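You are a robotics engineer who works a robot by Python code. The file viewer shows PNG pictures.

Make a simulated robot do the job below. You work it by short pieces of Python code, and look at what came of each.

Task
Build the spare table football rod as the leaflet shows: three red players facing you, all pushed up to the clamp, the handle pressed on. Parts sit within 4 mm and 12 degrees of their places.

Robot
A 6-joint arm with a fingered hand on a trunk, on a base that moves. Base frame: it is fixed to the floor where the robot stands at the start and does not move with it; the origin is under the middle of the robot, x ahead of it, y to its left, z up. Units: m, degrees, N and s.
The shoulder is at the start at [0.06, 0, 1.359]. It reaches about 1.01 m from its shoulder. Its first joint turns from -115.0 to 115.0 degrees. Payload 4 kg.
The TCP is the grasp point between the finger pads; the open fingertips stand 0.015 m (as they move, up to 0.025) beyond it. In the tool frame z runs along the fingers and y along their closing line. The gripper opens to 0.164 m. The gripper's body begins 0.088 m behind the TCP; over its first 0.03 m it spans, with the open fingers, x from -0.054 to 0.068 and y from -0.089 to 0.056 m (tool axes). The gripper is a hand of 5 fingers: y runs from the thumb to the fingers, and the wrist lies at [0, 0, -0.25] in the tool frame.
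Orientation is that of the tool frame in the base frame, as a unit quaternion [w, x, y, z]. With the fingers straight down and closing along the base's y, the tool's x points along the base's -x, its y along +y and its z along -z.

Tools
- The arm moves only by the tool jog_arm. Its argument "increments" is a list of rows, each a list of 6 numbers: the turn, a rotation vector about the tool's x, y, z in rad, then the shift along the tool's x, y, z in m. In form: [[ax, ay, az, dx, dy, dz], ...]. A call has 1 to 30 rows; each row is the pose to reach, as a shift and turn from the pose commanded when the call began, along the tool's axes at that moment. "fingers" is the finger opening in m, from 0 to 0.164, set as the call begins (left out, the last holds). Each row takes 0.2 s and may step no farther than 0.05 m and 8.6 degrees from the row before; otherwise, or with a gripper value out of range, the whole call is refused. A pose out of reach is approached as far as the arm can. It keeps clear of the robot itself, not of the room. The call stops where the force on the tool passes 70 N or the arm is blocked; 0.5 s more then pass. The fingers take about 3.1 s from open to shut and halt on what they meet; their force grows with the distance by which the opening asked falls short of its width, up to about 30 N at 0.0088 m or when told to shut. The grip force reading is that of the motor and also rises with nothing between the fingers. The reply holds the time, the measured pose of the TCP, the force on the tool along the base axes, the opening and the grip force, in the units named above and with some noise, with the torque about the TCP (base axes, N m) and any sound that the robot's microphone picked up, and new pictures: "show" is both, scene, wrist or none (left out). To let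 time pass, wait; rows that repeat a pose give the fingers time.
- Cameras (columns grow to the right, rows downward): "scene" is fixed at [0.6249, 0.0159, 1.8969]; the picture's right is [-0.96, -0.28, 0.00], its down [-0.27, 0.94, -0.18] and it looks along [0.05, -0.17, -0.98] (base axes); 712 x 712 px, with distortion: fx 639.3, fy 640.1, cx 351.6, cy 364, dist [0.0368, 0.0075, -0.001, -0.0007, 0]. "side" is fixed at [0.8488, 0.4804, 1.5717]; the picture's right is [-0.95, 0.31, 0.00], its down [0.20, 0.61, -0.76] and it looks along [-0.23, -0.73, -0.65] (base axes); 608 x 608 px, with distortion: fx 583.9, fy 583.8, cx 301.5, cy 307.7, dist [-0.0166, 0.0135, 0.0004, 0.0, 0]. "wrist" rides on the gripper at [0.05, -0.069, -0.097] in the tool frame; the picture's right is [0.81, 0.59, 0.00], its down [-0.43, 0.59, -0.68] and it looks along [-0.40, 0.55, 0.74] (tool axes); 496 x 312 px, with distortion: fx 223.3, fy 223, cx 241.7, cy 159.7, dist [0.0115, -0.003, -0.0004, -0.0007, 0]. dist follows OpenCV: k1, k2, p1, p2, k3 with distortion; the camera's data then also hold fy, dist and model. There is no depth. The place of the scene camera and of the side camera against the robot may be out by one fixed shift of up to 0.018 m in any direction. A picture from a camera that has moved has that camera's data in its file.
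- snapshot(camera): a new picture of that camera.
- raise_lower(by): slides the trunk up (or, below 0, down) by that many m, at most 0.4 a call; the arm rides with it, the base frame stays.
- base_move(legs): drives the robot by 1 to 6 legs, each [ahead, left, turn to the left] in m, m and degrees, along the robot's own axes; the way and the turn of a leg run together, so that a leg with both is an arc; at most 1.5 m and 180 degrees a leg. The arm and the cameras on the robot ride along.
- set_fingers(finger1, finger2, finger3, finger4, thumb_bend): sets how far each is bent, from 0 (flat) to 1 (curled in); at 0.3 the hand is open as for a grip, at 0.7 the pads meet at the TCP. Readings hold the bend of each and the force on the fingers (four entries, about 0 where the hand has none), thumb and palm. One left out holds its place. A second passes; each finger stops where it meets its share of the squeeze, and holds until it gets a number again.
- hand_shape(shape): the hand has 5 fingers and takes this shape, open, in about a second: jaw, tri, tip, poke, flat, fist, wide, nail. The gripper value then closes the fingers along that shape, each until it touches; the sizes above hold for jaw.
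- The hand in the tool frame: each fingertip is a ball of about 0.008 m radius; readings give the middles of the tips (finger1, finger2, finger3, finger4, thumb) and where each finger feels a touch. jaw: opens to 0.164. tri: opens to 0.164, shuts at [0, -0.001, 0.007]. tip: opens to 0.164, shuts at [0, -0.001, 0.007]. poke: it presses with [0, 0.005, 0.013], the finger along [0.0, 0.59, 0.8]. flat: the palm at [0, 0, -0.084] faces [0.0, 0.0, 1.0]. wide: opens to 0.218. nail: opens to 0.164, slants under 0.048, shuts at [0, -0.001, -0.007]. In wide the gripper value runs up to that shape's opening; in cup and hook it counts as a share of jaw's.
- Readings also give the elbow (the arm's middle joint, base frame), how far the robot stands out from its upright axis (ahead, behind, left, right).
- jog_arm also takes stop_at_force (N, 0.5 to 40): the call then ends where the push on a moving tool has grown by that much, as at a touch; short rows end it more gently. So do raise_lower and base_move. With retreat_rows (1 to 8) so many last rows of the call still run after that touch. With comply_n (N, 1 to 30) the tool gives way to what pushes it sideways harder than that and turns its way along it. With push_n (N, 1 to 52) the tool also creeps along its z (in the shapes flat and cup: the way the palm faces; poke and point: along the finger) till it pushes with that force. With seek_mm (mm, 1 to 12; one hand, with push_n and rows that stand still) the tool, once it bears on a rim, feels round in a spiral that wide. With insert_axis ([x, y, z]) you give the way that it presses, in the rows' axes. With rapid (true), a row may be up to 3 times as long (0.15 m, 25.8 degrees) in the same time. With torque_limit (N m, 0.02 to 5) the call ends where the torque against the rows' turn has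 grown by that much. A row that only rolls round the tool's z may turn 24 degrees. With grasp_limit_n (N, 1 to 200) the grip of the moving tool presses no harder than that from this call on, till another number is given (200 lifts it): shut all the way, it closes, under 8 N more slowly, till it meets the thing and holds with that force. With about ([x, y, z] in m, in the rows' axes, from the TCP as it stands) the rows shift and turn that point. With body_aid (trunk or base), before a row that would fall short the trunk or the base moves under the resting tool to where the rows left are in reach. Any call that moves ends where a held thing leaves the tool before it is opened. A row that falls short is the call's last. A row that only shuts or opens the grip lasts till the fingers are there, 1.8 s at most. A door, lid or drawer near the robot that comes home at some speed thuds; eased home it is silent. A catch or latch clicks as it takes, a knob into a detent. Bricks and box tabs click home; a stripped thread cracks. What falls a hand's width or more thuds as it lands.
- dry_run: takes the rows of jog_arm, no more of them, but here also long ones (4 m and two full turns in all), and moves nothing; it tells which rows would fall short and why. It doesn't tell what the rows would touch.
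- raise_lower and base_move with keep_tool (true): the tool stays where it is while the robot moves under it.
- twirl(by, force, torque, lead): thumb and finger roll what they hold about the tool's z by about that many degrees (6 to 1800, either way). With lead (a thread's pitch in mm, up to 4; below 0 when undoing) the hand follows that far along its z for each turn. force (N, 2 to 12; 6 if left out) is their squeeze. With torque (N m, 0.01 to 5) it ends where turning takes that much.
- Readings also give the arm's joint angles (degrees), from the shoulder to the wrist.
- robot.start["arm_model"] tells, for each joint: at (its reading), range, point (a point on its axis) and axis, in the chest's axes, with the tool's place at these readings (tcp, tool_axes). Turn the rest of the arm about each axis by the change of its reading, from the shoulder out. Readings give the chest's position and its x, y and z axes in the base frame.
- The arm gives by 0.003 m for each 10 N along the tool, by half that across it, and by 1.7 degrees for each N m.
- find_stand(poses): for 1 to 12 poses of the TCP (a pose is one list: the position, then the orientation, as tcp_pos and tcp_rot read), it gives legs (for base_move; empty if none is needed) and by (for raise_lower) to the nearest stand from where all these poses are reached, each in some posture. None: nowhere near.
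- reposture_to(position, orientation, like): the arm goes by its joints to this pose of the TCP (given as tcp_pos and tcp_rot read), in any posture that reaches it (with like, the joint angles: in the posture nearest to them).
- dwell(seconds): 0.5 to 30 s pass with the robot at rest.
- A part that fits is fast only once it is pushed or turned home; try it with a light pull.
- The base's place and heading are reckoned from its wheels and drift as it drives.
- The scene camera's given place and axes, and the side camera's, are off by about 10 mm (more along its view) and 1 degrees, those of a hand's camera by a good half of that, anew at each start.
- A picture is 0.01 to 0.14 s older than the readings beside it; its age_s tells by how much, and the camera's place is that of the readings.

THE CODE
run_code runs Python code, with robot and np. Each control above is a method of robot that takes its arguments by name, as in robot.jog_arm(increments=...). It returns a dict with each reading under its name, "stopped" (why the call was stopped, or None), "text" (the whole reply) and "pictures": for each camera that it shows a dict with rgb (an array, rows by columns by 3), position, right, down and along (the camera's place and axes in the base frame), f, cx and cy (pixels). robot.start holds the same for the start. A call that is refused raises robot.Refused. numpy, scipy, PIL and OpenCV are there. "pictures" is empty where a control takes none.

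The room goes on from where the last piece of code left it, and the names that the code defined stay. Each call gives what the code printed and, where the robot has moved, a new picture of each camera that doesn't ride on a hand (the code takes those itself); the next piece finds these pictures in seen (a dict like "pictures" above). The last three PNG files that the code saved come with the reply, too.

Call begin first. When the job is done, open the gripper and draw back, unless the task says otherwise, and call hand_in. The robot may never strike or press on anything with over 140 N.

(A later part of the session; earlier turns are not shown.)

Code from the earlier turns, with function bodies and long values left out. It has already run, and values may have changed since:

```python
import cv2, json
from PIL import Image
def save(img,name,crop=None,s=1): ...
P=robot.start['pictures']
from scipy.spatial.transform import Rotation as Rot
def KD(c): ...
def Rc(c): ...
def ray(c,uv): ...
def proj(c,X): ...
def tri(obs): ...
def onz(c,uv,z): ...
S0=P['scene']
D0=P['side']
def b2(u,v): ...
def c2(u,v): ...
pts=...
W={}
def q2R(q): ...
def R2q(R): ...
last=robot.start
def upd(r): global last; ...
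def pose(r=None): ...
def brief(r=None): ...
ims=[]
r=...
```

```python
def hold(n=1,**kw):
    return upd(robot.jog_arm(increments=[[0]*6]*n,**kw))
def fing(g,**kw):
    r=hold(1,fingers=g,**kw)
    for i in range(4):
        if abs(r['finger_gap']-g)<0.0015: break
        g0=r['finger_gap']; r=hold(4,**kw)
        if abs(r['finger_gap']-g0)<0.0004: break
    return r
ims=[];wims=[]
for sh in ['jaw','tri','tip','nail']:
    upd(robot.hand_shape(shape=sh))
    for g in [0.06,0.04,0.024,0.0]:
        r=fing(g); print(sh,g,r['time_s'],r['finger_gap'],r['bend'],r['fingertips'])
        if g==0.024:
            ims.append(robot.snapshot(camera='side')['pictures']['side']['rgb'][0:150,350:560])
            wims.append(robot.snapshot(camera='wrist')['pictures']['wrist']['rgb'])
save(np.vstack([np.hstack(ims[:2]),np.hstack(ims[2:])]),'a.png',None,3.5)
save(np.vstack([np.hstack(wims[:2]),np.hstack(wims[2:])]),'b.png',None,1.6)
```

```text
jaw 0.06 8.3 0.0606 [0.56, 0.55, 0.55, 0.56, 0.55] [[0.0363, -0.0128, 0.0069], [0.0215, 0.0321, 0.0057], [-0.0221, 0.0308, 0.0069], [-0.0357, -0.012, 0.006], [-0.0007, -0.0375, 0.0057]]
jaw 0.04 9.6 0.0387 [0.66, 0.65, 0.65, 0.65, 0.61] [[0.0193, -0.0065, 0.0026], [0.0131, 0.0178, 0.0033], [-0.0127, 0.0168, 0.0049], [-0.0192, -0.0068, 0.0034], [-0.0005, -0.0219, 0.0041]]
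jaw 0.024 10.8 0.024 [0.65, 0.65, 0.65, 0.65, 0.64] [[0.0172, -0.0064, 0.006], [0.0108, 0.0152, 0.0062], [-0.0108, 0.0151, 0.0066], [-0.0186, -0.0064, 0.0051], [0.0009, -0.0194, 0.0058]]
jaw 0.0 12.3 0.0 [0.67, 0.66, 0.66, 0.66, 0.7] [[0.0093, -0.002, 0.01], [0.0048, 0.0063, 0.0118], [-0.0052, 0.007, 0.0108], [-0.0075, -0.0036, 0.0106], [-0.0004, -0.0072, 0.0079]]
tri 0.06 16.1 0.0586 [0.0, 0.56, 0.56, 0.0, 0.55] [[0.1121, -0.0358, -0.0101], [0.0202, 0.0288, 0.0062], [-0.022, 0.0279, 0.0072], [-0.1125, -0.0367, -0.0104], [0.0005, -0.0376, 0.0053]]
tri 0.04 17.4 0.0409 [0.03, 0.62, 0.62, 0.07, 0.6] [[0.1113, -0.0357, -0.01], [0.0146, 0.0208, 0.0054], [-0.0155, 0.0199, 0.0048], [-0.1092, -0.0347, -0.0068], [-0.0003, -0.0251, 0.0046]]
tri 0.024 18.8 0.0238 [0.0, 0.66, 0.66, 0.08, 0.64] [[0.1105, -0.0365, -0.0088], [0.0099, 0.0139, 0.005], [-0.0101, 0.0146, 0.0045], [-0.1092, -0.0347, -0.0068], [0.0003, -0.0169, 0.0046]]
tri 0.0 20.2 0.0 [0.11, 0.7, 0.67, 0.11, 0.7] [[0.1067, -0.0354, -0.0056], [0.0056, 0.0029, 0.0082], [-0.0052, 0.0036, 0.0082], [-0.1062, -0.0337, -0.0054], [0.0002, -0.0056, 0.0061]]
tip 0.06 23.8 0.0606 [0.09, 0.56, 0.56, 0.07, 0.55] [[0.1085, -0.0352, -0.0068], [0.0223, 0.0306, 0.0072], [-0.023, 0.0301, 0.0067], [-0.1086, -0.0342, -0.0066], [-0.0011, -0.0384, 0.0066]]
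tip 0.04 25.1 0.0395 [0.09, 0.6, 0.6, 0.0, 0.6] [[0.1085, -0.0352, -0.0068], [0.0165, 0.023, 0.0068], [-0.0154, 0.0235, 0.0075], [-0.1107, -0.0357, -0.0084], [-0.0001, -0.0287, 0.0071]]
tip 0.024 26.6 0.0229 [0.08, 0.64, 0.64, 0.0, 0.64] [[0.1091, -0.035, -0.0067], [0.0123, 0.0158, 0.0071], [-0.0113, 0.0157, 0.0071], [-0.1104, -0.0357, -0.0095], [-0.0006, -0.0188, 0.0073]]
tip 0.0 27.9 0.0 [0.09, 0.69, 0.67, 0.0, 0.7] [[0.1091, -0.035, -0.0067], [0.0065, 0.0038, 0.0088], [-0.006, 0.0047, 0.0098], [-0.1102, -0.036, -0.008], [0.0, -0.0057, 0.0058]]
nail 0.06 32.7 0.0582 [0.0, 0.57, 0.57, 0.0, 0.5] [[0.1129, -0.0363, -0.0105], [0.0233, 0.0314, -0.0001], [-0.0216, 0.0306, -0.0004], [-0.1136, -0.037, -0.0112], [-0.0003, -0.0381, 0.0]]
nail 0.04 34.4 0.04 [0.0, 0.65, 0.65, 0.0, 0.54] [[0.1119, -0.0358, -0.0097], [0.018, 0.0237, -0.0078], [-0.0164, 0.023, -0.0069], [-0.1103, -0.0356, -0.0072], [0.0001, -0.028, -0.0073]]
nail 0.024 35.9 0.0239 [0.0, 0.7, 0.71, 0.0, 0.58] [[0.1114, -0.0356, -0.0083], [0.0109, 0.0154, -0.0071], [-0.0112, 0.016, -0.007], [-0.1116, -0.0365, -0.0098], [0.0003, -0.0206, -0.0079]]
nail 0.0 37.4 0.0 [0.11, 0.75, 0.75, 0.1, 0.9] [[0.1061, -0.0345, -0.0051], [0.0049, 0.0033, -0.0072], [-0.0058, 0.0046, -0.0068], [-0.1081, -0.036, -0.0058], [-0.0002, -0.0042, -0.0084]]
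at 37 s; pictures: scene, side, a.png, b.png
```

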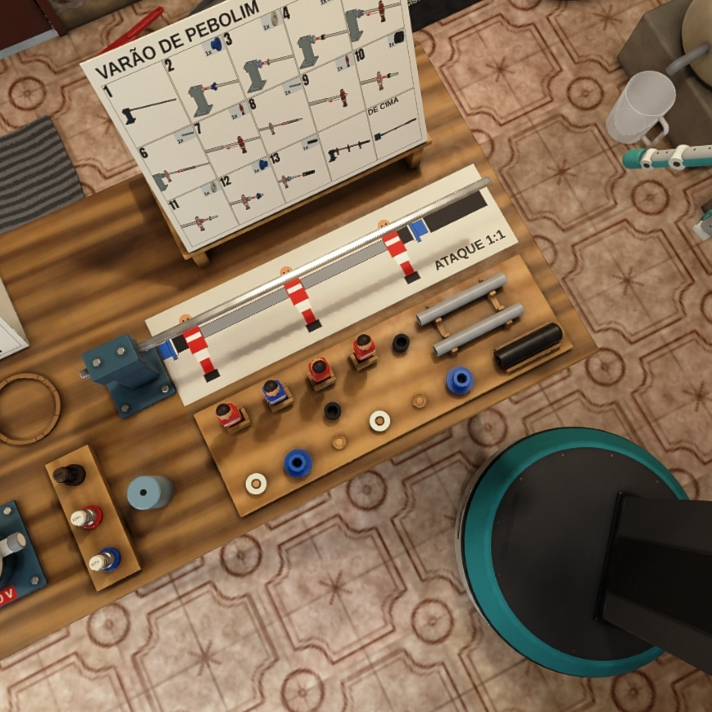

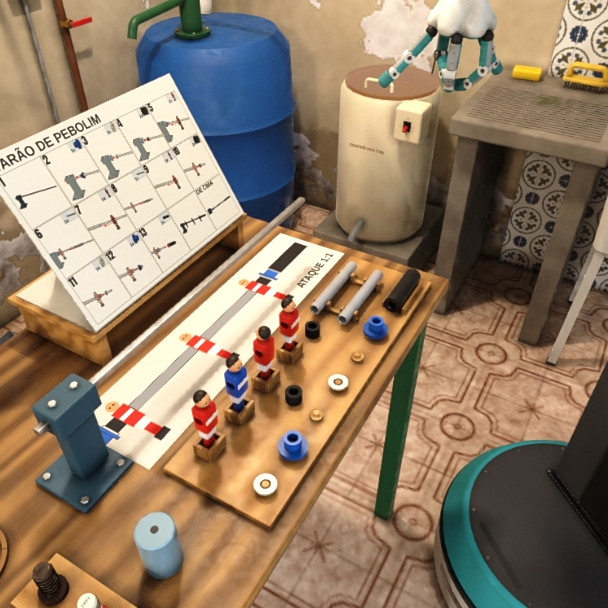

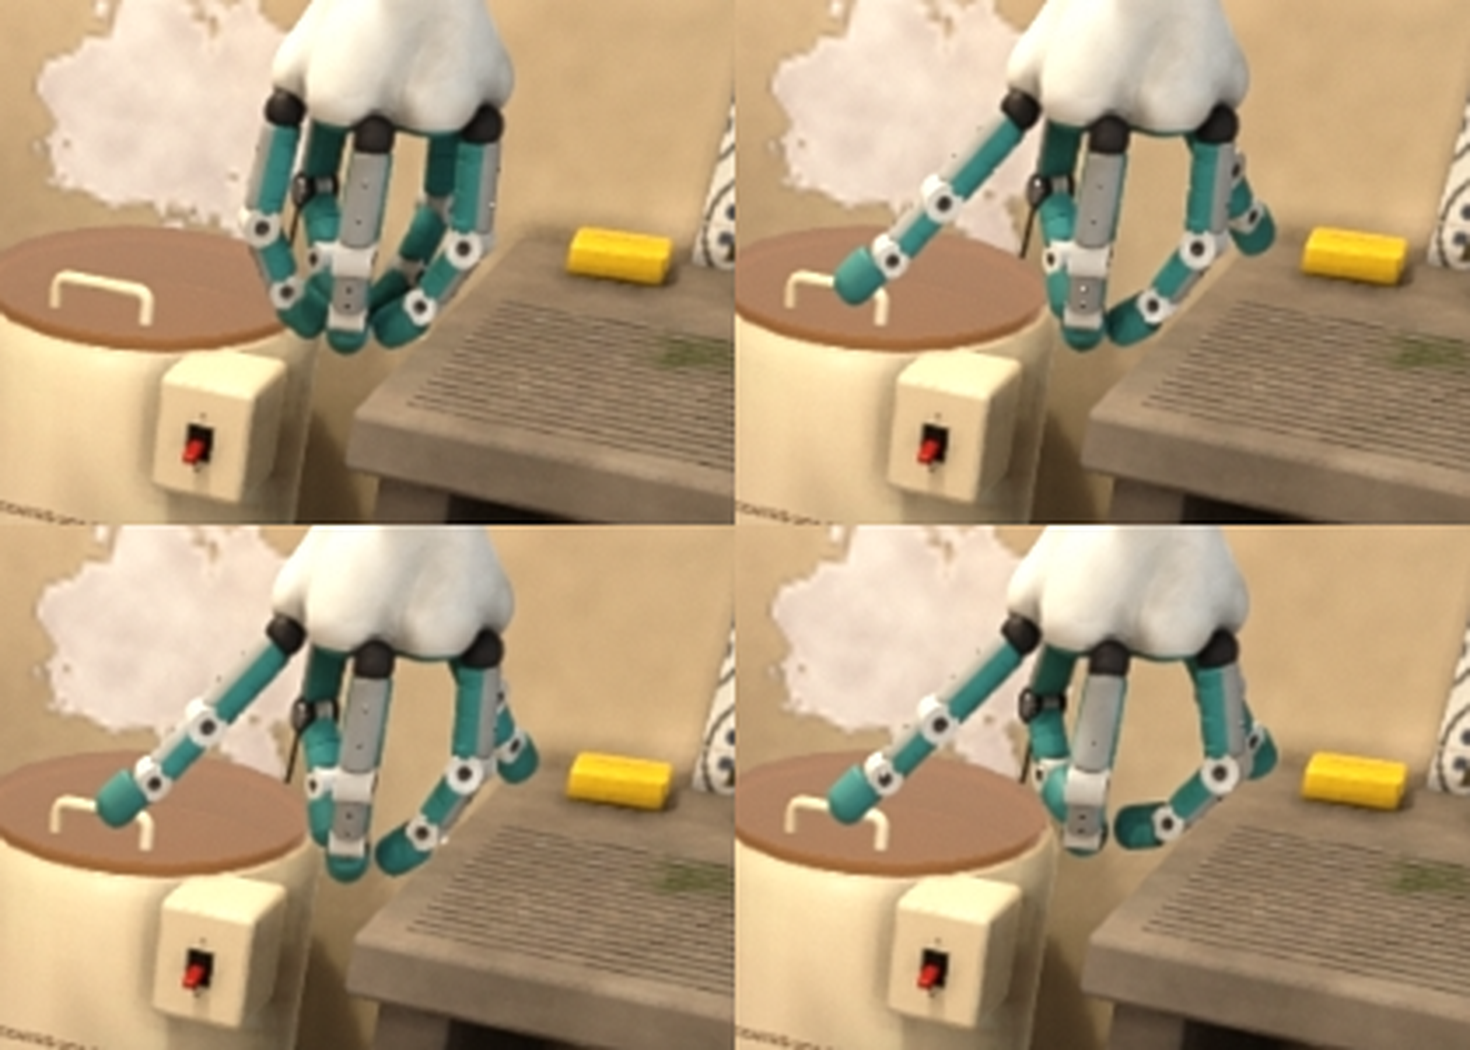

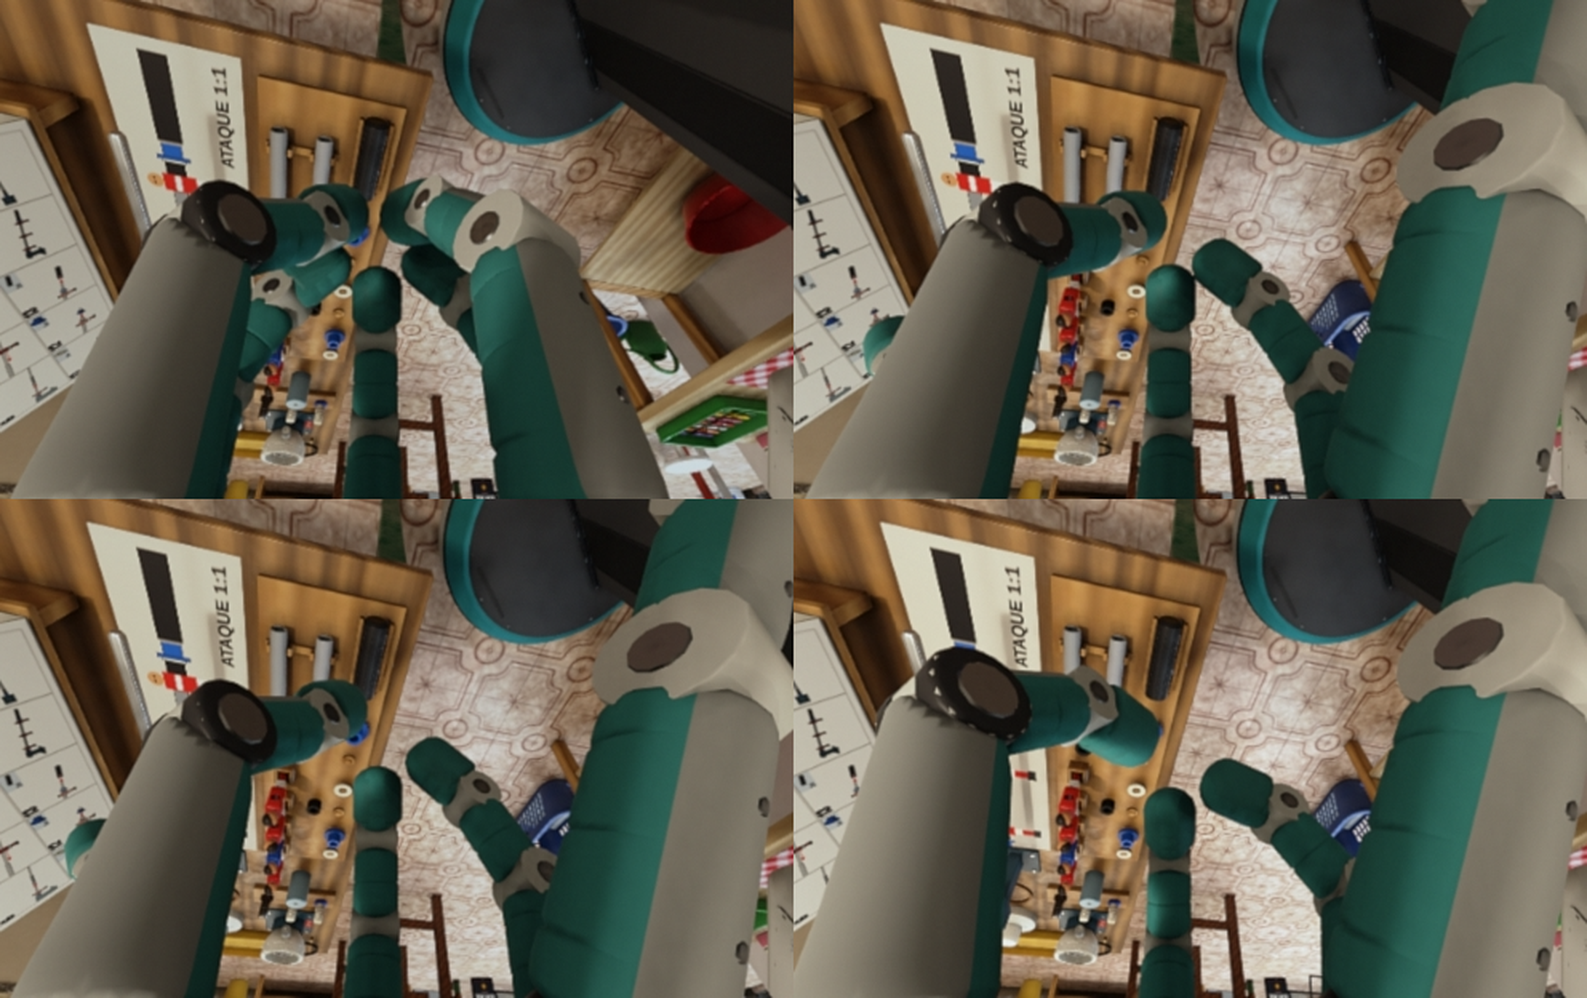

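```python
from scipy.optimize import least_squares
AM=robot.start['arm_model']
AT=np.array(AM['at']);RNG=np.array(AM['range']);APT=np.array(AM['point']);AAX=np.array(AM['axis'])
JI=[0,1,3,4,5,6]
def fk(q,links=False):
    R=np.eye(3);t=np.zeros(3);L=[]
    for i in JI:
        ax=AAX[i]/np.linalg.norm(AAX[i]);Ri=Rot.from_rotvec(ax*np.radians(q[i]-AT[i])).as_matrix()
        L.append(R@APT[i]+t)
        t=R@(APT[i]-Ri@APT[i])+t;R=R@Ri
    out=(R@np.array(AM['tcp'])+t,R@np.array(AM['tool_axes']).T)
    return out+(L,) if links else out
def Rz(d): return Rot.from_euler('z',d,degrees=True).as_matrix()
def Rx(d): return Rot.from_euler('x',d,degrees=True).as_matrix()
def Ry(d): return Rot.from_euler('y',d,degrees=True).as_matrix()
print(fk(last['joint angles']))
def a2(u,v): return ((u+.5)/4+70-.5,(v+.5)/4-.5)
def d2(u,v): return ((u+.5)/5-.5,(v+.5)/5+60-.5)
O=np.array([0.546,-0.466,0]);U=np.array([0.727,0.687,0]);U/=np.linalg.norm(U);V=np.cross([0,0,1],U);Z=np.array([0,0,1.])
def T(X): X=np.array(X)-O; return np.array([X@U,X@V,X[2]])
for k,(a,b) in {'lBL':((478,1008),(482,1363)),'lBR':((1430,566),(1222,768)),'g1':((617,133),(402,385)),'g2':((368,238),(203,480)),'gt':((843,32),(578,297))}.items():
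    X,e=tri([(S0,a2(*a)),(D0,d2(*b))]);print(k,X,T(X),e)
for k in W: print(k,T(W[k]))
for k,uv in {'sinkleg':(517,345),'sinkleg2':(445,305),'white':(553,362),'plinth':(420,275),'tableleg':(384,518)}.items():
    X=onz(D0,uv,0);print(k,X,T(X))
for k,uv in {'jug':(630,125),'plinth':(620,62),'plinth2':(690,148)}.items():
    X=onz(S0,uv,0);print(k,X,T(X))
wims=[]
for sh in ['wide','flat','fist','jaw']:
    r=upd(robot.hand_shape(shape=sh)); print(sh,r['bend'],r['fingertips'])
    wims.append(robot.snapshot(camera='wrist')['pictures']['wrist']['rgb'])
save(np.vstack([np.hstack(wims[:2]),np.hstack(wims[2:])]),'b.png',None,1.6)
```

```text
(array([ 0.298 , -0.3784, -0.1423]), array([[-1.    ,  0.0019,  0.0005],
       [ 0.0019,  1.    , -0.0004],
       [-0.0005, -0.0004, -1.    ]]))
lBL [ 0.9527 -0.2456  0.9666] [ 0.447  -0.1192  0.9666] [0.006127100104748576, 0.006127100104748326]
lBR [ 0.6526 -0.5249  0.9613] [ 0.037  -0.116   0.9613] [0.006250833109673034, 0.006250833109673154]
g1 [ 0.9193 -0.4596  1.1888] [ 0.2758 -0.2517  1.1888] [0.007355731609135382, 0.007355731609135083]
g2 [ 0.9777 -0.4022  1.1921] [ 0.3576 -0.2501  1.1921] [0.008296104527689025, 0.008296104527688749]
gt [ 0.862  -0.5103  1.1904] [ 0.1992 -0.2493  1.1904] [0.0080604704666386, 0.008060470466638723]
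rodtip [0.0004 0.0001 1.0036]
rodback [ 0.6473 -0.0001  1.026 ]
bolt1 [ 0.6186 -0.0002  1.0433]
bolt2 [ 0.584  -0.0003  1.0423]
bb1 [0.6468 0.0368 0.9048]
bb2 [0.58   0.0364 0.9029]
w1 [0.5169 0.2308 0.9106]
w2 [0.3064 0.2327 0.9046]
bush1 [0.4468 0.2324 0.9285]
bush2 [0.1649 0.2337 0.9215]
peg1 [0.3767 0.2322 0.9027]
peg2 [0.2348 0.2326 0.8984]
bump1 [0.3636 0.1859 0.9151]
bump2 [0.2173 0.1386 0.9091]
p1 [0.5006 0.1267 1.0081]
pb [0.428  0.1277 1.0065]
p2 [0.3543 0.1321 1.0035]
p3 [0.2806 0.1282 1.0052]
t1a [0.1766 0.1217 0.9104]
t2a [0.1764 0.1765 0.9092]
ha [0.0963 0.2358 0.9056]
sheetA [0.566  0.0728 0.8943]
sheetB [-0.0416  0.0743  0.8808]
sheetC [-0.0433 -0.0797  0.8805]
trayA [0.558  0.0945 0.9009]
trayB [0.5588 0.2632 0.8994]
cyl [0.6563 0.1733 0.9668]
tablecorner [-0.0652  0.2917  0.8761]
sinkleg [-0.4485 -0.8178  0.    ] [-0.9644  0.4273  0.    ]
sinkleg2 [-0.2991 -1.1198  0.    ] [-1.0633  0.1052  0.    ]
white [-0.5249 -0.6964  0.    ] [-0.9366  0.5681  0.    ]
plinth [-0.294  -1.3407  0.    ] [-1.2113 -0.0588  0.    ]
tableleg [ 0.3416 -0.3065  0.    ] [-0.0391  0.2563  0.    ]
jug [ 0.0842 -1.3152  0.    ] [-0.9189 -0.3     0.    ]
plinth [ 0.1628 -1.5221 -0.    ] [-1.0038 -0.5044 -0.    ]
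plinth2 [-0.113  -1.2876  0.    ] [-1.0433 -0.1445  0.    ]
wide [0.0, 0.11, 0.1, 0.09, 0.08] [[0.1116, -0.0371, -0.0111], [0.0672, 0.0917, -0.0077], [-0.0675, 0.0925, -0.0083], [-0.1074, -0.0356, -0.0075], [-0.0004, -0.111, -0.0091]]
flat [0.55, 0.55, 0.55, 0.55, 0.73] [[0.0324, -0.0058, 0.016], [0.0179, 0.0259, 0.0166], [-0.0168, 0.0272, 0.0161], [-0.031, -0.0045, 0.016], [0.0002, 0.0203, -0.0049]]
fist [0.73, 0.79, 0.78, 0.74, 0.89] [[0.0052, -0.0208, -0.008], [0.0048, -0.0103, -0.008], [-0.0045, -0.0092, -0.0082], [-0.0034, -0.0181, -0.0075], [0.0003, 0.0094, -0.0212]]
jaw [0.36, 0.38, 0.39, 0.38, 0.28] [[0.0708, -0.027, 0.0114], [0.0444, 0.0561, 0.0124], [-0.0443, 0.055, 0.0117], [-0.0666, -0.0269, 0.0118], [0.0, -0.0842, 0.0091]]
at 41 s; pictures: scene, side, b.png
```

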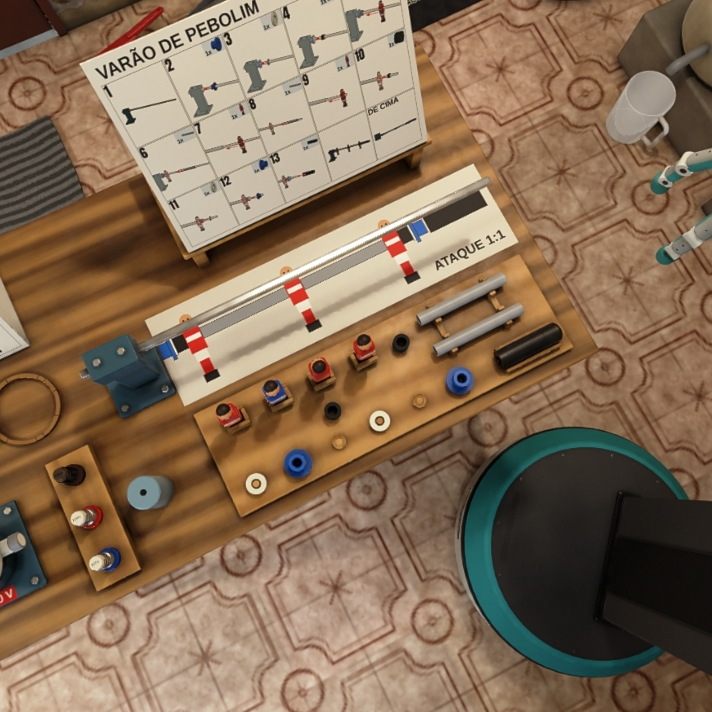

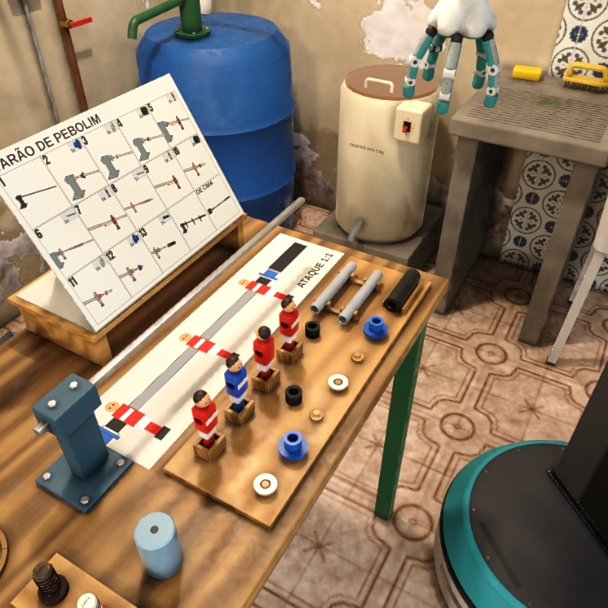

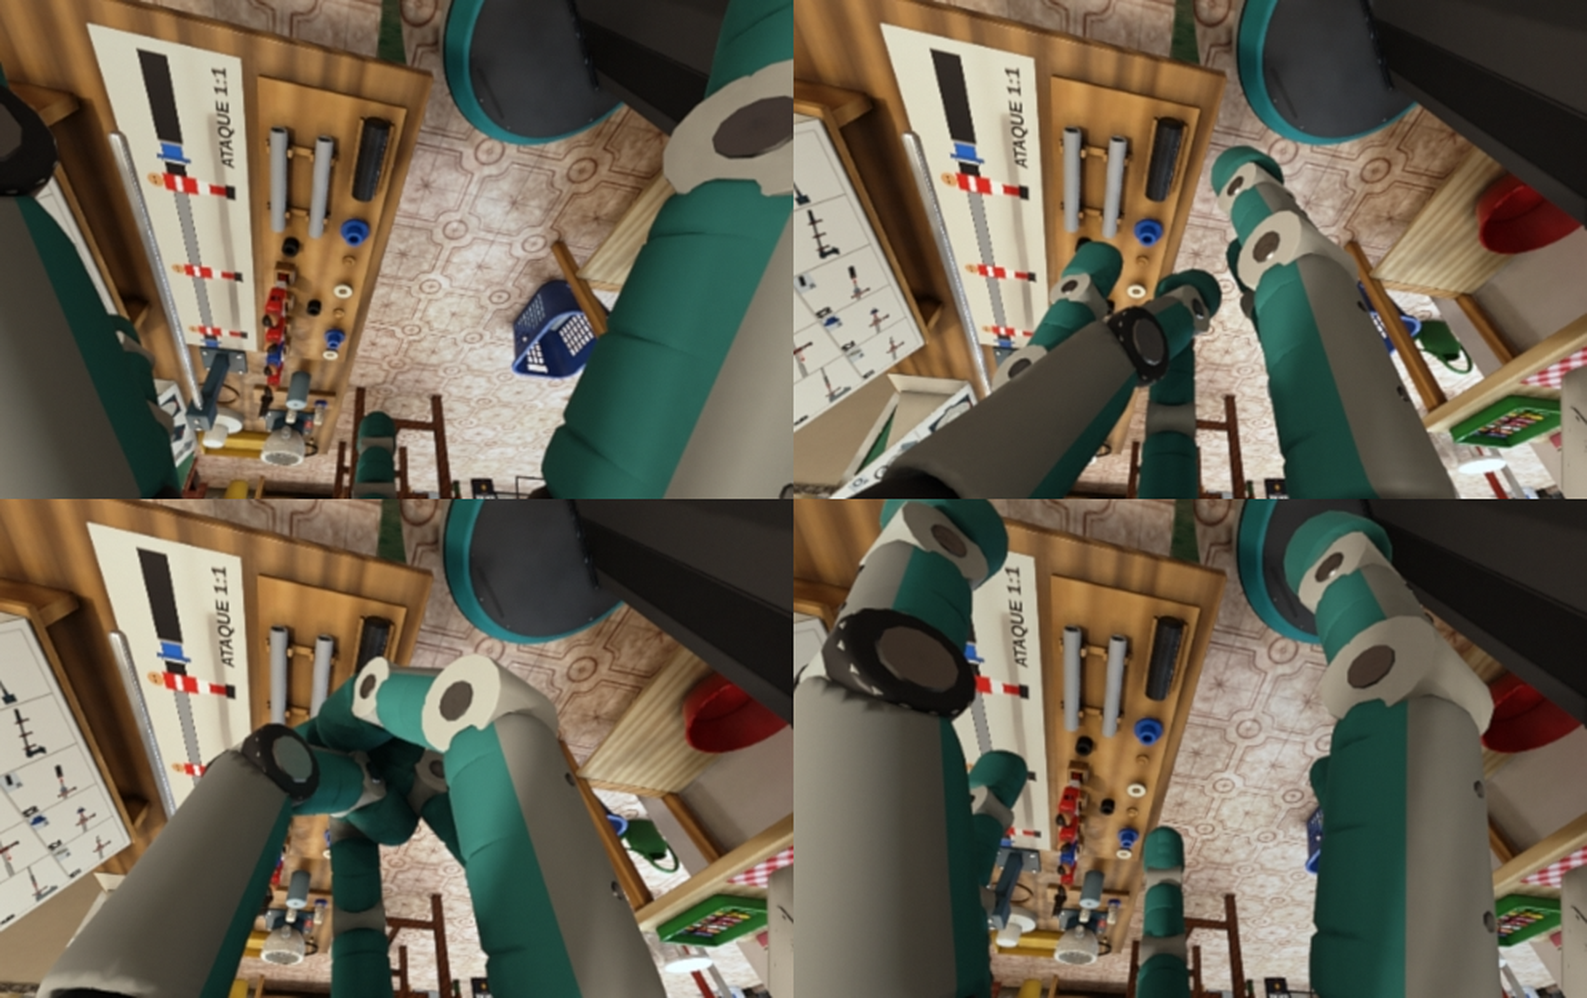

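```python
def chest(r=None):
    r=r or last
    return np.array(r['chest position']),np.array(r['chest axes']).T
def _axes_ok(): return chest()[1]
def ik(p,R,q0,ch=None):
    cp,cR=ch or chest()
    pl=cR.T@(np.array(p)-cp);Rl=cR.T@R
    q=np.array(q0,float)
    for it in range(40):
        pp,RR=fk(q)
        e=np.r_[pl-pp,0.3*Rot.from_matrix(Rl@RR.T).as_rotvec()]
        if np.linalg.norm(e)<2e-5: break
        J=np.zeros((6,6))
        for k,i in enumerate(JI):
            q2=q.copy();q2[i]+=0.01;p2,R2=fk(q2)
            J[:,k]=np.r_[p2-pp,0.3*Rot.from_matrix(R2@RR.T).as_rotvec()]/0.01
        dq=np.linalg.solve(J.T@J+1e-9*np.eye(6),J.T@e)
        m=np.abs(dq).max()
        if m>15: dq*=15/m
        q[JI]+=dq
    marg=min(min(q[i]-RNG[i][0],RNG[i][1]-q[i]) for i in JI)
    return q,float(np.linalg.norm(e)),float(marg)
def interp(p0,R0,p1,R1,step=0.03,astep=6.0,minrows=1):
    rv=Rot.from_matrix(R0.T@R1).as_rotvec()
    n=max(minrows,int(np.ceil(np.linalg.norm(p1-p0)/step)),int(np.ceil(np.degrees(np.linalg.norm(rv))/astep)))
    return [(p0+(p1-p0)*k/n,R0@Rot.from_rotvec(rv*k/n).as_matrix()) for k in range(1,n+1)]
def check(path,q0=None,ch=None):
    q=np.array(last['joint angles'] if q0 is None else q0,float);wm=99;we=0;wj=0
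    for p,R in path:
        q2,e,m=ik(p,R,q,ch);wj=max(wj,np.abs(q2-q).max());q=q2;wm=min(wm,m);we=max(we,e)
    return q,we,wm,wj
CMD=[*pose()]
def ortho(R): return Rot.from_matrix(R).as_matrix()
def resync(): CMD[0],CMD[1]=pose()
def run_path(path,**kw):
    r=None
    for i in range(0,len(path),30):
        p0,R0=CMD
        rows=[[*map(float,Rot.from_matrix(R0.T@R).as_rotvec()),*map(float,R0.T@(p-p0))] for p,R in path[i:i+30]]
        r=upd(robot.jog_arm(increments=rows,**kw))
        CMD[0],CMD[1]=np.array(path[i:i+30][-1][0]),path[i:i+30][-1][1]
        if r['stopped'] or any(k in kw for k in('push_n','comply_n')):
            if r['stopped']: print('STOPPED',r['stopped'])
            resync();break
    return r
def err():
    p,R=pose();return p-CMD[0],np.degrees(Rot.from_matrix(R@CMD[1].T).as_rotvec())
def go(p,R=None,step=0.03,astep=6.0,force=False,**kw):
    R=CMD[1] if R is None else R
    path=interp(CMD[0],CMD[1],np.array(p,float),R,step,astep)
    q,we,wm,wj=check(path)
    if not force and (we>1e-3 or wm<0.5 or wj>30): raise Exception(f'path bad q={q} err={we} margin={wm} jump={wj}')
    return run_path(path,**kw)
RT=np.array([U,V,Z]).T
def B(a,b,z): return O+a*U+b*V+z*Z
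def Rdown(yaw): return RT@Rz(yaw)@np.diag([-1.,1,-1])   # yaw 0: tool y along +b
upd(robot.hand_shape(shape='wide'))
for a,b,z,yaw in [(0.1,0.2,1.18,-45),(0.1,0.2,1.18,0),(0.1,0.2,1.18,90),(0.1,0.2,1.18,180),(0.3,0.2,1.18,90),(0.3,0.2,1.18,180),(0.1,0.2,1.18,-90)]:
    print(a,b,z,yaw,check(interp(*CMD,B(a,b,z),Rdown(yaw))))
```

```text
0.1 0.2 1.18 -45 (array([  30.904 ,   21.5413,    0.    ,  110.7885,    0.0007,   47.672 , -119.2905]), 1.1583342037119897e-06, 27.919452252265415, np.float64(3.7541196239453427))
0.1 0.2 1.18 0 (array([  30.9062,   21.5429,    0.    ,  110.7861,    0.0007,   47.6728, -164.2928]), 1.1598958269302613e-06, 7.707209254574707, np.float64(3.5513446580137824))
0.1 0.2 1.18 90 (array([  30.9053,   21.5484,    0.    ,  110.7777,    0.0007,   47.6757, -254.2919]), 1.9126791685283906e-08, -82.29187710296841, np.float64(4.760322018386205))
0.1 0.2 1.18 180 (array([ 30.9005,  21.5474,   0.    , 110.7791,   0.0007,  47.6752,  15.713 ]), 1.8932265076160344e-08, 29.019214451672084, np.float64(7.178568631034139))
0.3 0.2 1.18 90 (array([  11.4512,   33.3188,    0.    ,   92.1719,   -0.0003,   54.5111, -234.8369]), 2.6638059402026523e-07, -62.836934811803786, np.float64(4.371737032828889))
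0.3 0.2 1.18 180 (array([11.4471, 33.3198,  0.    , 92.1702, -0.0003, 54.5118, 35.1672]), 2.6556283407274315e-07, 26.48820178335184, np.float64(8.297857305645422))
0.1 0.2 1.18 -90 (array([ 30.9014,  21.5419,   0.    , 110.7875,   0.0007,  47.6724, -74.2879]), 1.1575775561762485e-06, 29.036687193815396, np.float64(9.379475669511237))
at 42 s; pictures: scene, side
```

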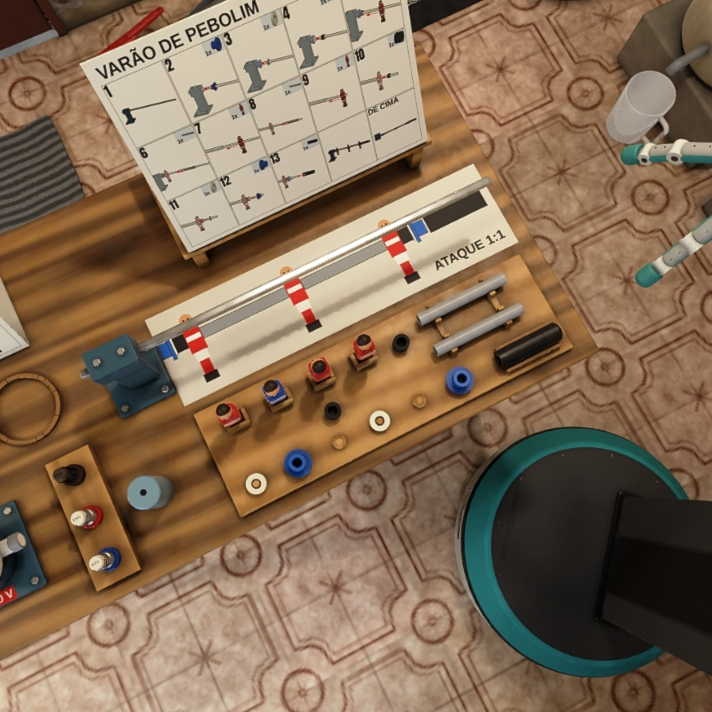

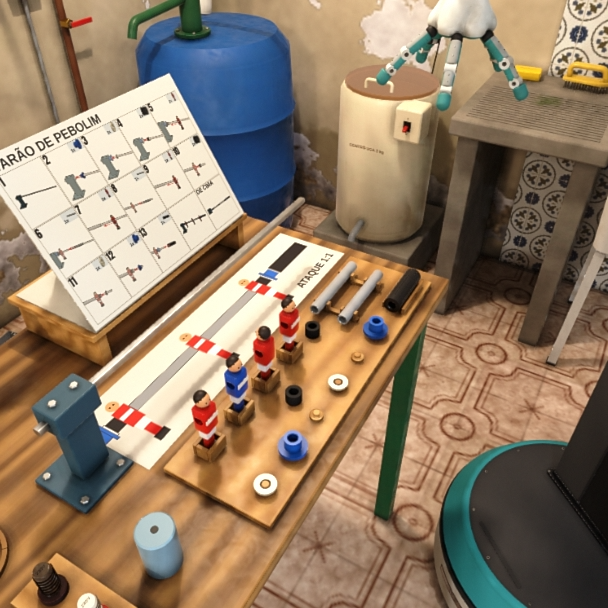

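```python
VIEWS=[]
def snap(cam): return robot.snapshot(camera=cam)['pictures'][cam]
def record(cams=('wrist','scene','side')):
    r=upd(robot.dwell(seconds=0.6))
    d={'r':r,'p':pose()[0],'R':pose()[1]}
    for c in cams: d[c]=snap(c)
    VIEWS.append(d);return d
def grid(ims,name,nc=3,s=1):
    h,w=ims[0].shape[:2]
    ims=list(ims)+[np.zeros_like(ims[0])]*((-len(ims))%nc)
    save(np.vstack([np.hstack(ims[i:i+nc]) for i in range(0,len(ims),nc)]),name,None,s)
resync()
for a,b,z,yaw in [(0.0,0.15,1.17,-54),(0.1,0.15,1.12,-54),(0.2,0.3,1.12,-100),(0.1,0.3,1.12,-144),(0.3,0.3,1.12,-144),(0.45,0.3,1.12,-144)]:
    go(B(a,b,z),Rdown(yaw)); record(); print(err(),last['joint angles'],last['chest position'],last['robot x, y, heading'],last['ft_force'])
grid([v['wrist']['rgb'] for v in VIEWS],'a.png',2,1.6)
```

```text
(array([ 0.0003,  0.0003, -0.0014]), array([0.2388, 0.0929, 0.1797])) [43.1, 26.5, 0.0, 104.7, 0.2, 48.8, -122.7] [0.0003, -0.0014, 1.359] [0.0029, -0.0017, 0.0] [0.0, 0.7, -0.4]
(array([0.0007, 0.0001, 0.0014]), array([ 0.1141, -0.0106,  0.0656])) [32.5, 33.4, 0.0, 102.0, 0.2, 44.7, -112.1] [0.0007, -0.0012, 1.359] [0.0029, -0.0017, 0.0] [0.1, 0.9, -0.3]
(array([0.0007, 0.0018, 0.0039]), array([-0.2561,  0.0078,  0.1586])) [14.4, 21.2, 0.0, 121.9, -0.2, 36.9, -47.7] [0.0016, 0.0004, 1.359] [0.0029, -0.0017, 0.0] [0.3, 0.1, -0.5]
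(array([0.0019, 0.0011, 0.0013]), array([ 0.1614, -0.015 ,  0.2315])) [27.0, 16.6, 0.0, 129.5, 0.3, 34.0, -16.9] [0.0012, 0.0001, 1.359] [0.0029, -0.0017, 0.0] [0.4, -1.0, 0.8]
(array([0.0007, 0.0022, 0.0004]), array([ 0.1614, -0.015 ,  0.2315])) [4.8, 28.7, 0.0, 110.1, 0.3, 41.1, 5.3] [0.002, 0.0007, 1.359] [0.0029, -0.0017, 0.0] [0.7, -0.9, -0.3]
(array([ 0.0012,  0.0022, -0.0011]), array([0.0882, 0.0732, 0.2315])) [-5.8, 42.6, 0.0, 85.9, 0.3, 51.4, 16.0] [0.0035, 0.0026, 1.359] [0.0029, -0.0017, 0.0] [0.9, -0.1, 1.4]
at 57 s; pictures: scene, side, a.png
```

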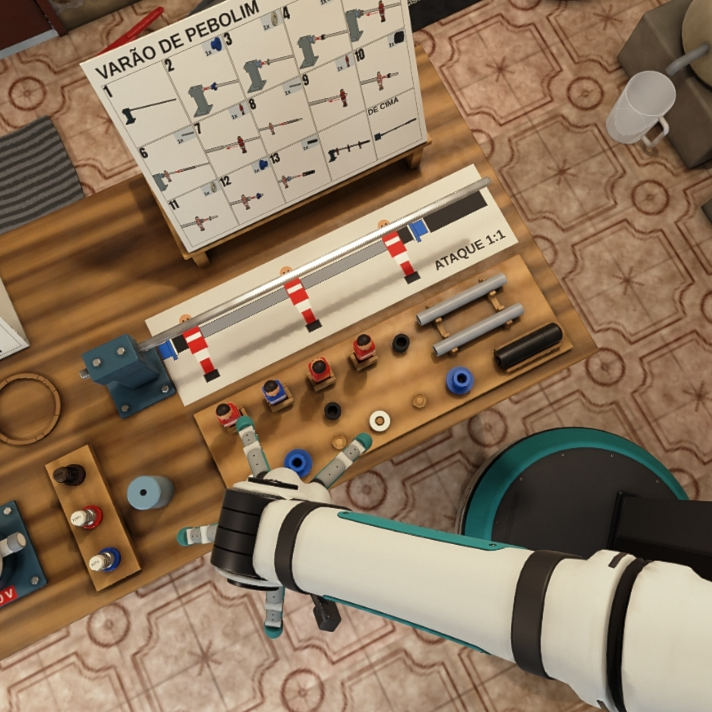

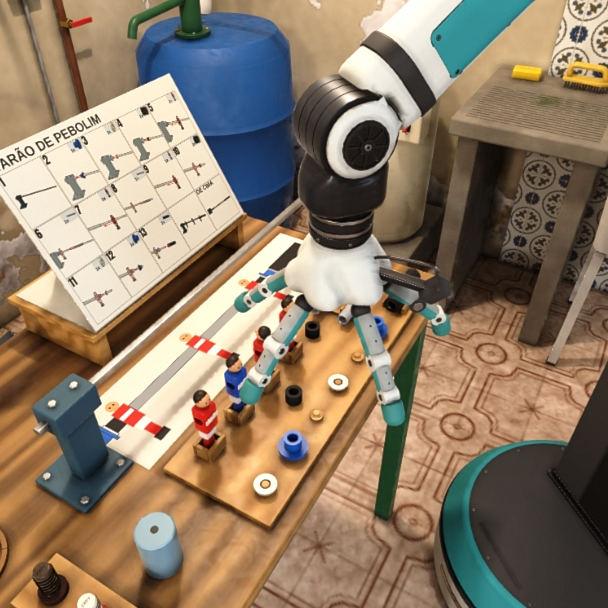

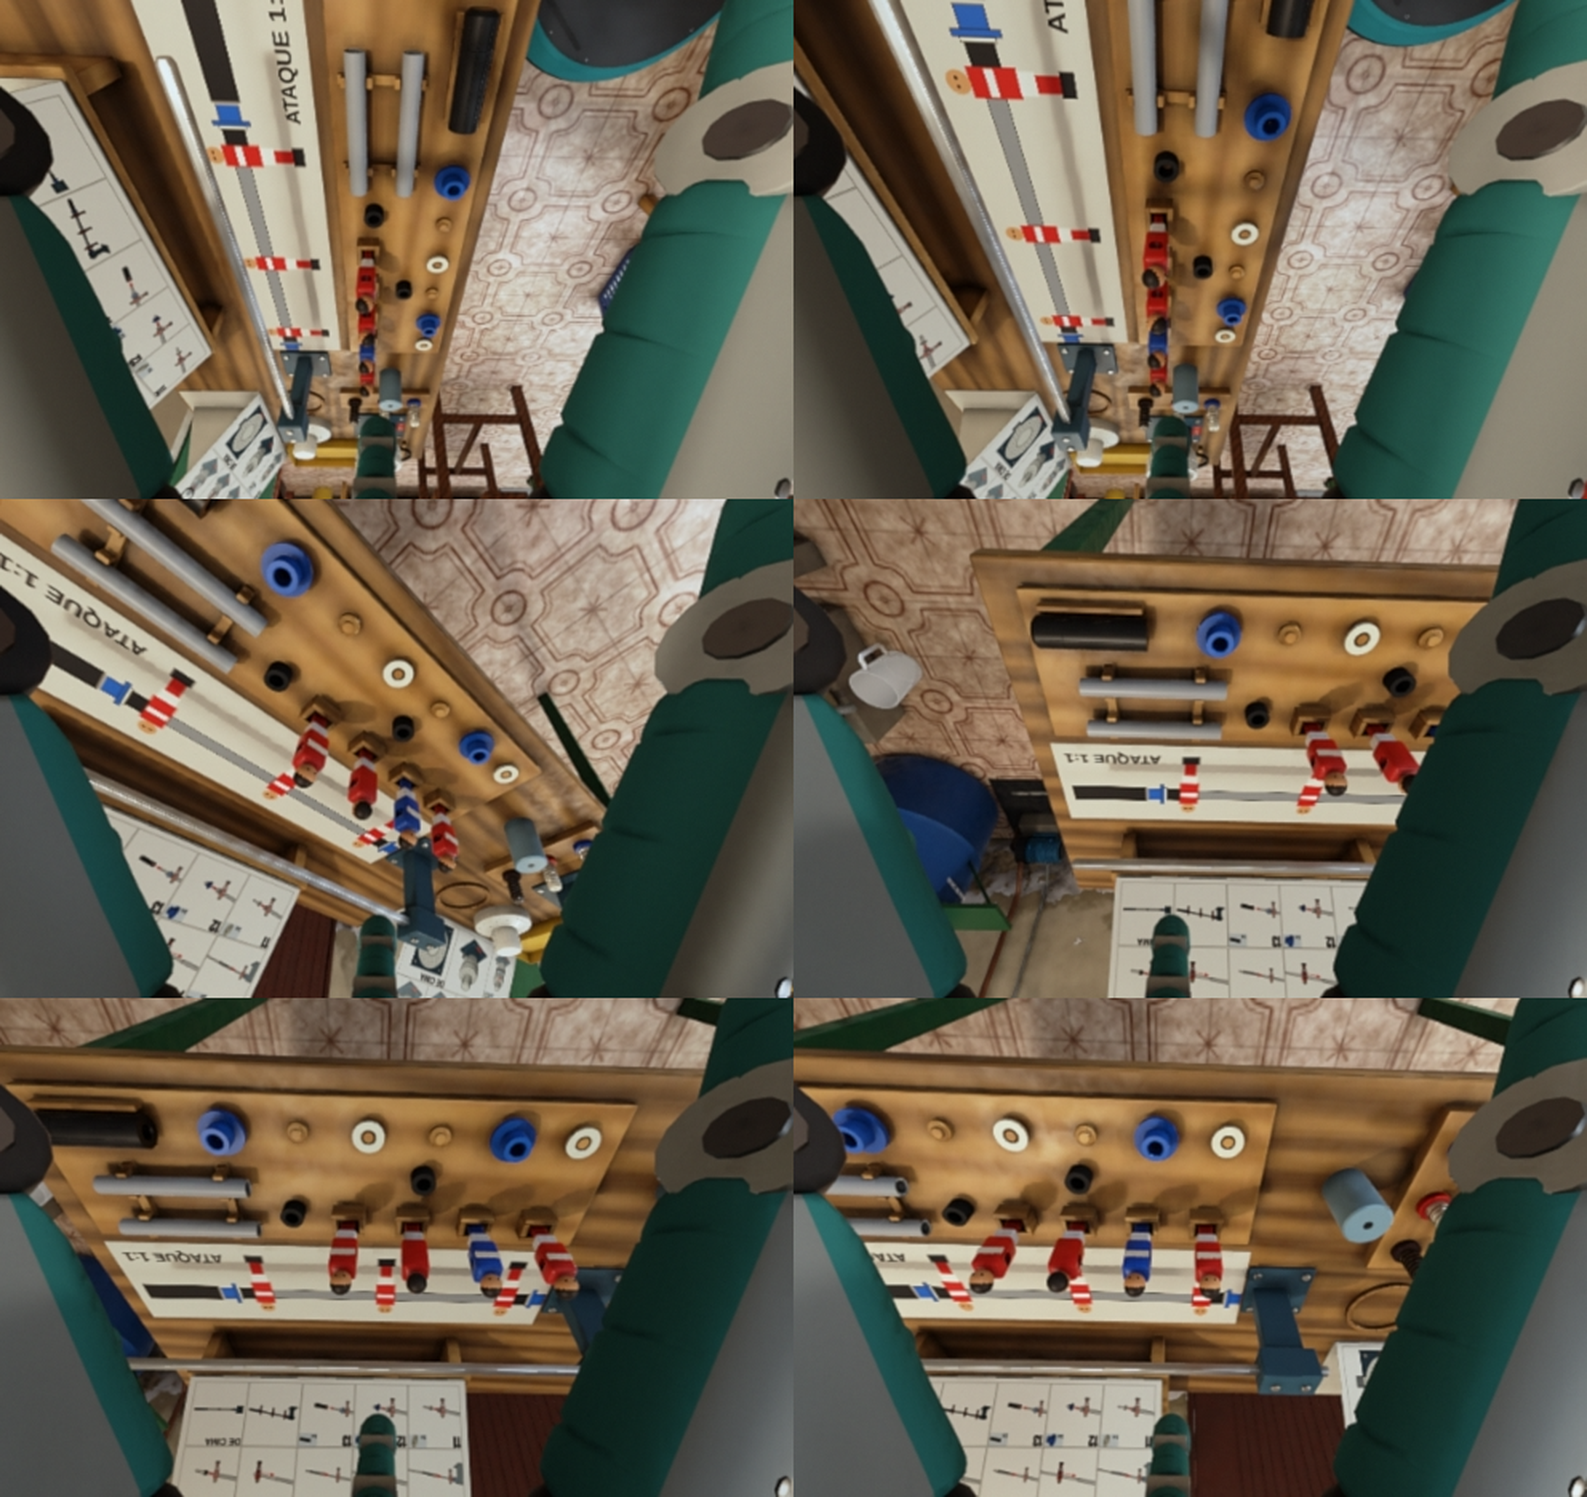

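```python
def tiltT(yaw,ra=0,rb=0): return RT@Rx(ra)@Ry(rb)@Rz(yaw)@np.diag([-1.,1,-1])
for a,b,z,yaw,ra,rb in [(0.45,0.2,1.15,-190,0,0),(0.35,0.15,1.15,-234,0,0),(0.2,0.1,1.13,-234,0,0),(0.25,0.05,1.15,-300,0,0),(0.3,0.1,1.16,-300,-15,0),(0.15,0.08,1.15,-234,0,-20),(0.3,0.15,1.17,-190,20,0),(0.2,0.15,1.14,-144,20,0),(0.3,0.1,1.15,-144,0,0),(0.1,0.1,1.12,-144,0,0)]:
    try:
        go(B(a,b,z),tiltT(yaw,ra,rb)); record(); print(err(),last['joint angles'],last['ft_force'])
    except Exception as e: print(e)
grid([v['wrist']['rgb'] for v in VIEWS[6:12]],'a.png',2,1.6)
grid([v['wrist']['rgb'] for v in VIEWS[12:]],'b.png',2,1.6)
```

```text
(array([-0.0017,  0.0017,  0.0009]), array([-0.0658,  0.2195,  0.0847])) [0.9, 50.2, 0.0, 67.4, -0.1, 62.5, 55.7] [0.4, -0.3, 0.0]
(array([-0.0001,  0.0025,  0.001 ]), array([ 0.1141, -0.0106, -0.0485])) [10.4, 45.5, 0.0, 75.7, 0.1, 58.7, 90.3] [-0.4, -0.4, 0.2]
(array([ 0.0024, -0.0001,  0.0005]), array([ 0.1141, -0.0106, -0.0485])) [24.5, 43.1, 0.0, 83.2, 0.1, 53.6, 76.1] [0.4, 0.1, 0.6]
(array([-0.001 , -0.0001,  0.0006]), array([-0.09  ,  0.0711, -0.0547])) [22.2, 51.8, 0.0, 64.6, 0.0, 63.6, 144.4] [-0.2, 0.2, 0.1]
(array([ 0.0016, -0.0004,  0.    ]), array([ 0.0712,  0.2696, -0.1415])) [13.5, 39.9, 0.0, 85.5, -12.1, 42.8, 161.3] [-0.2, -0.6, -0.1]
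(array([0.0016, 0.    , 0.0004]), array([ 0.2025,  0.0598, -0.0726])) [37.4, 40.1, 0.0, 87.8, 25.7, 51.8, 47.3] [-0.4, -0.6, 0.3]
path bad q=[17.916  53.7823  0.     60.47    9.5265 83.4897 36.1292] err=1.0967398434165033e-06 margin=-2.4896671655902907 jump=4.120641480975856
(array([0.0012, 0.0015, 0.0007]), array([ 0.143 , -0.0524, -0.0308])) [25.6, 48.3, 0.0, 74.9, 7.5, 75.6, -17.9] [0.5, -0.3, 0.6]
(array([-0.0003,  0.0003,  0.0007]), array([ 0.1914,  0.3077, -0.0913])) [16.5, 48.4, 0.0, 70.7, 0.1, 61.1, -5.8] [-0.1, 0.0, -0.6]
(array([-0.0013, -0.0017, -0.0005]), array([ 0.015 ,  0.1614, -0.0913])) [33.7, 39.7, 0.0, 91.2, 0.0, 49.1, -23.0] [-0.2, -0.5, -0.2]
at 83 s; pictures: scene, side, a.png, b.png
```

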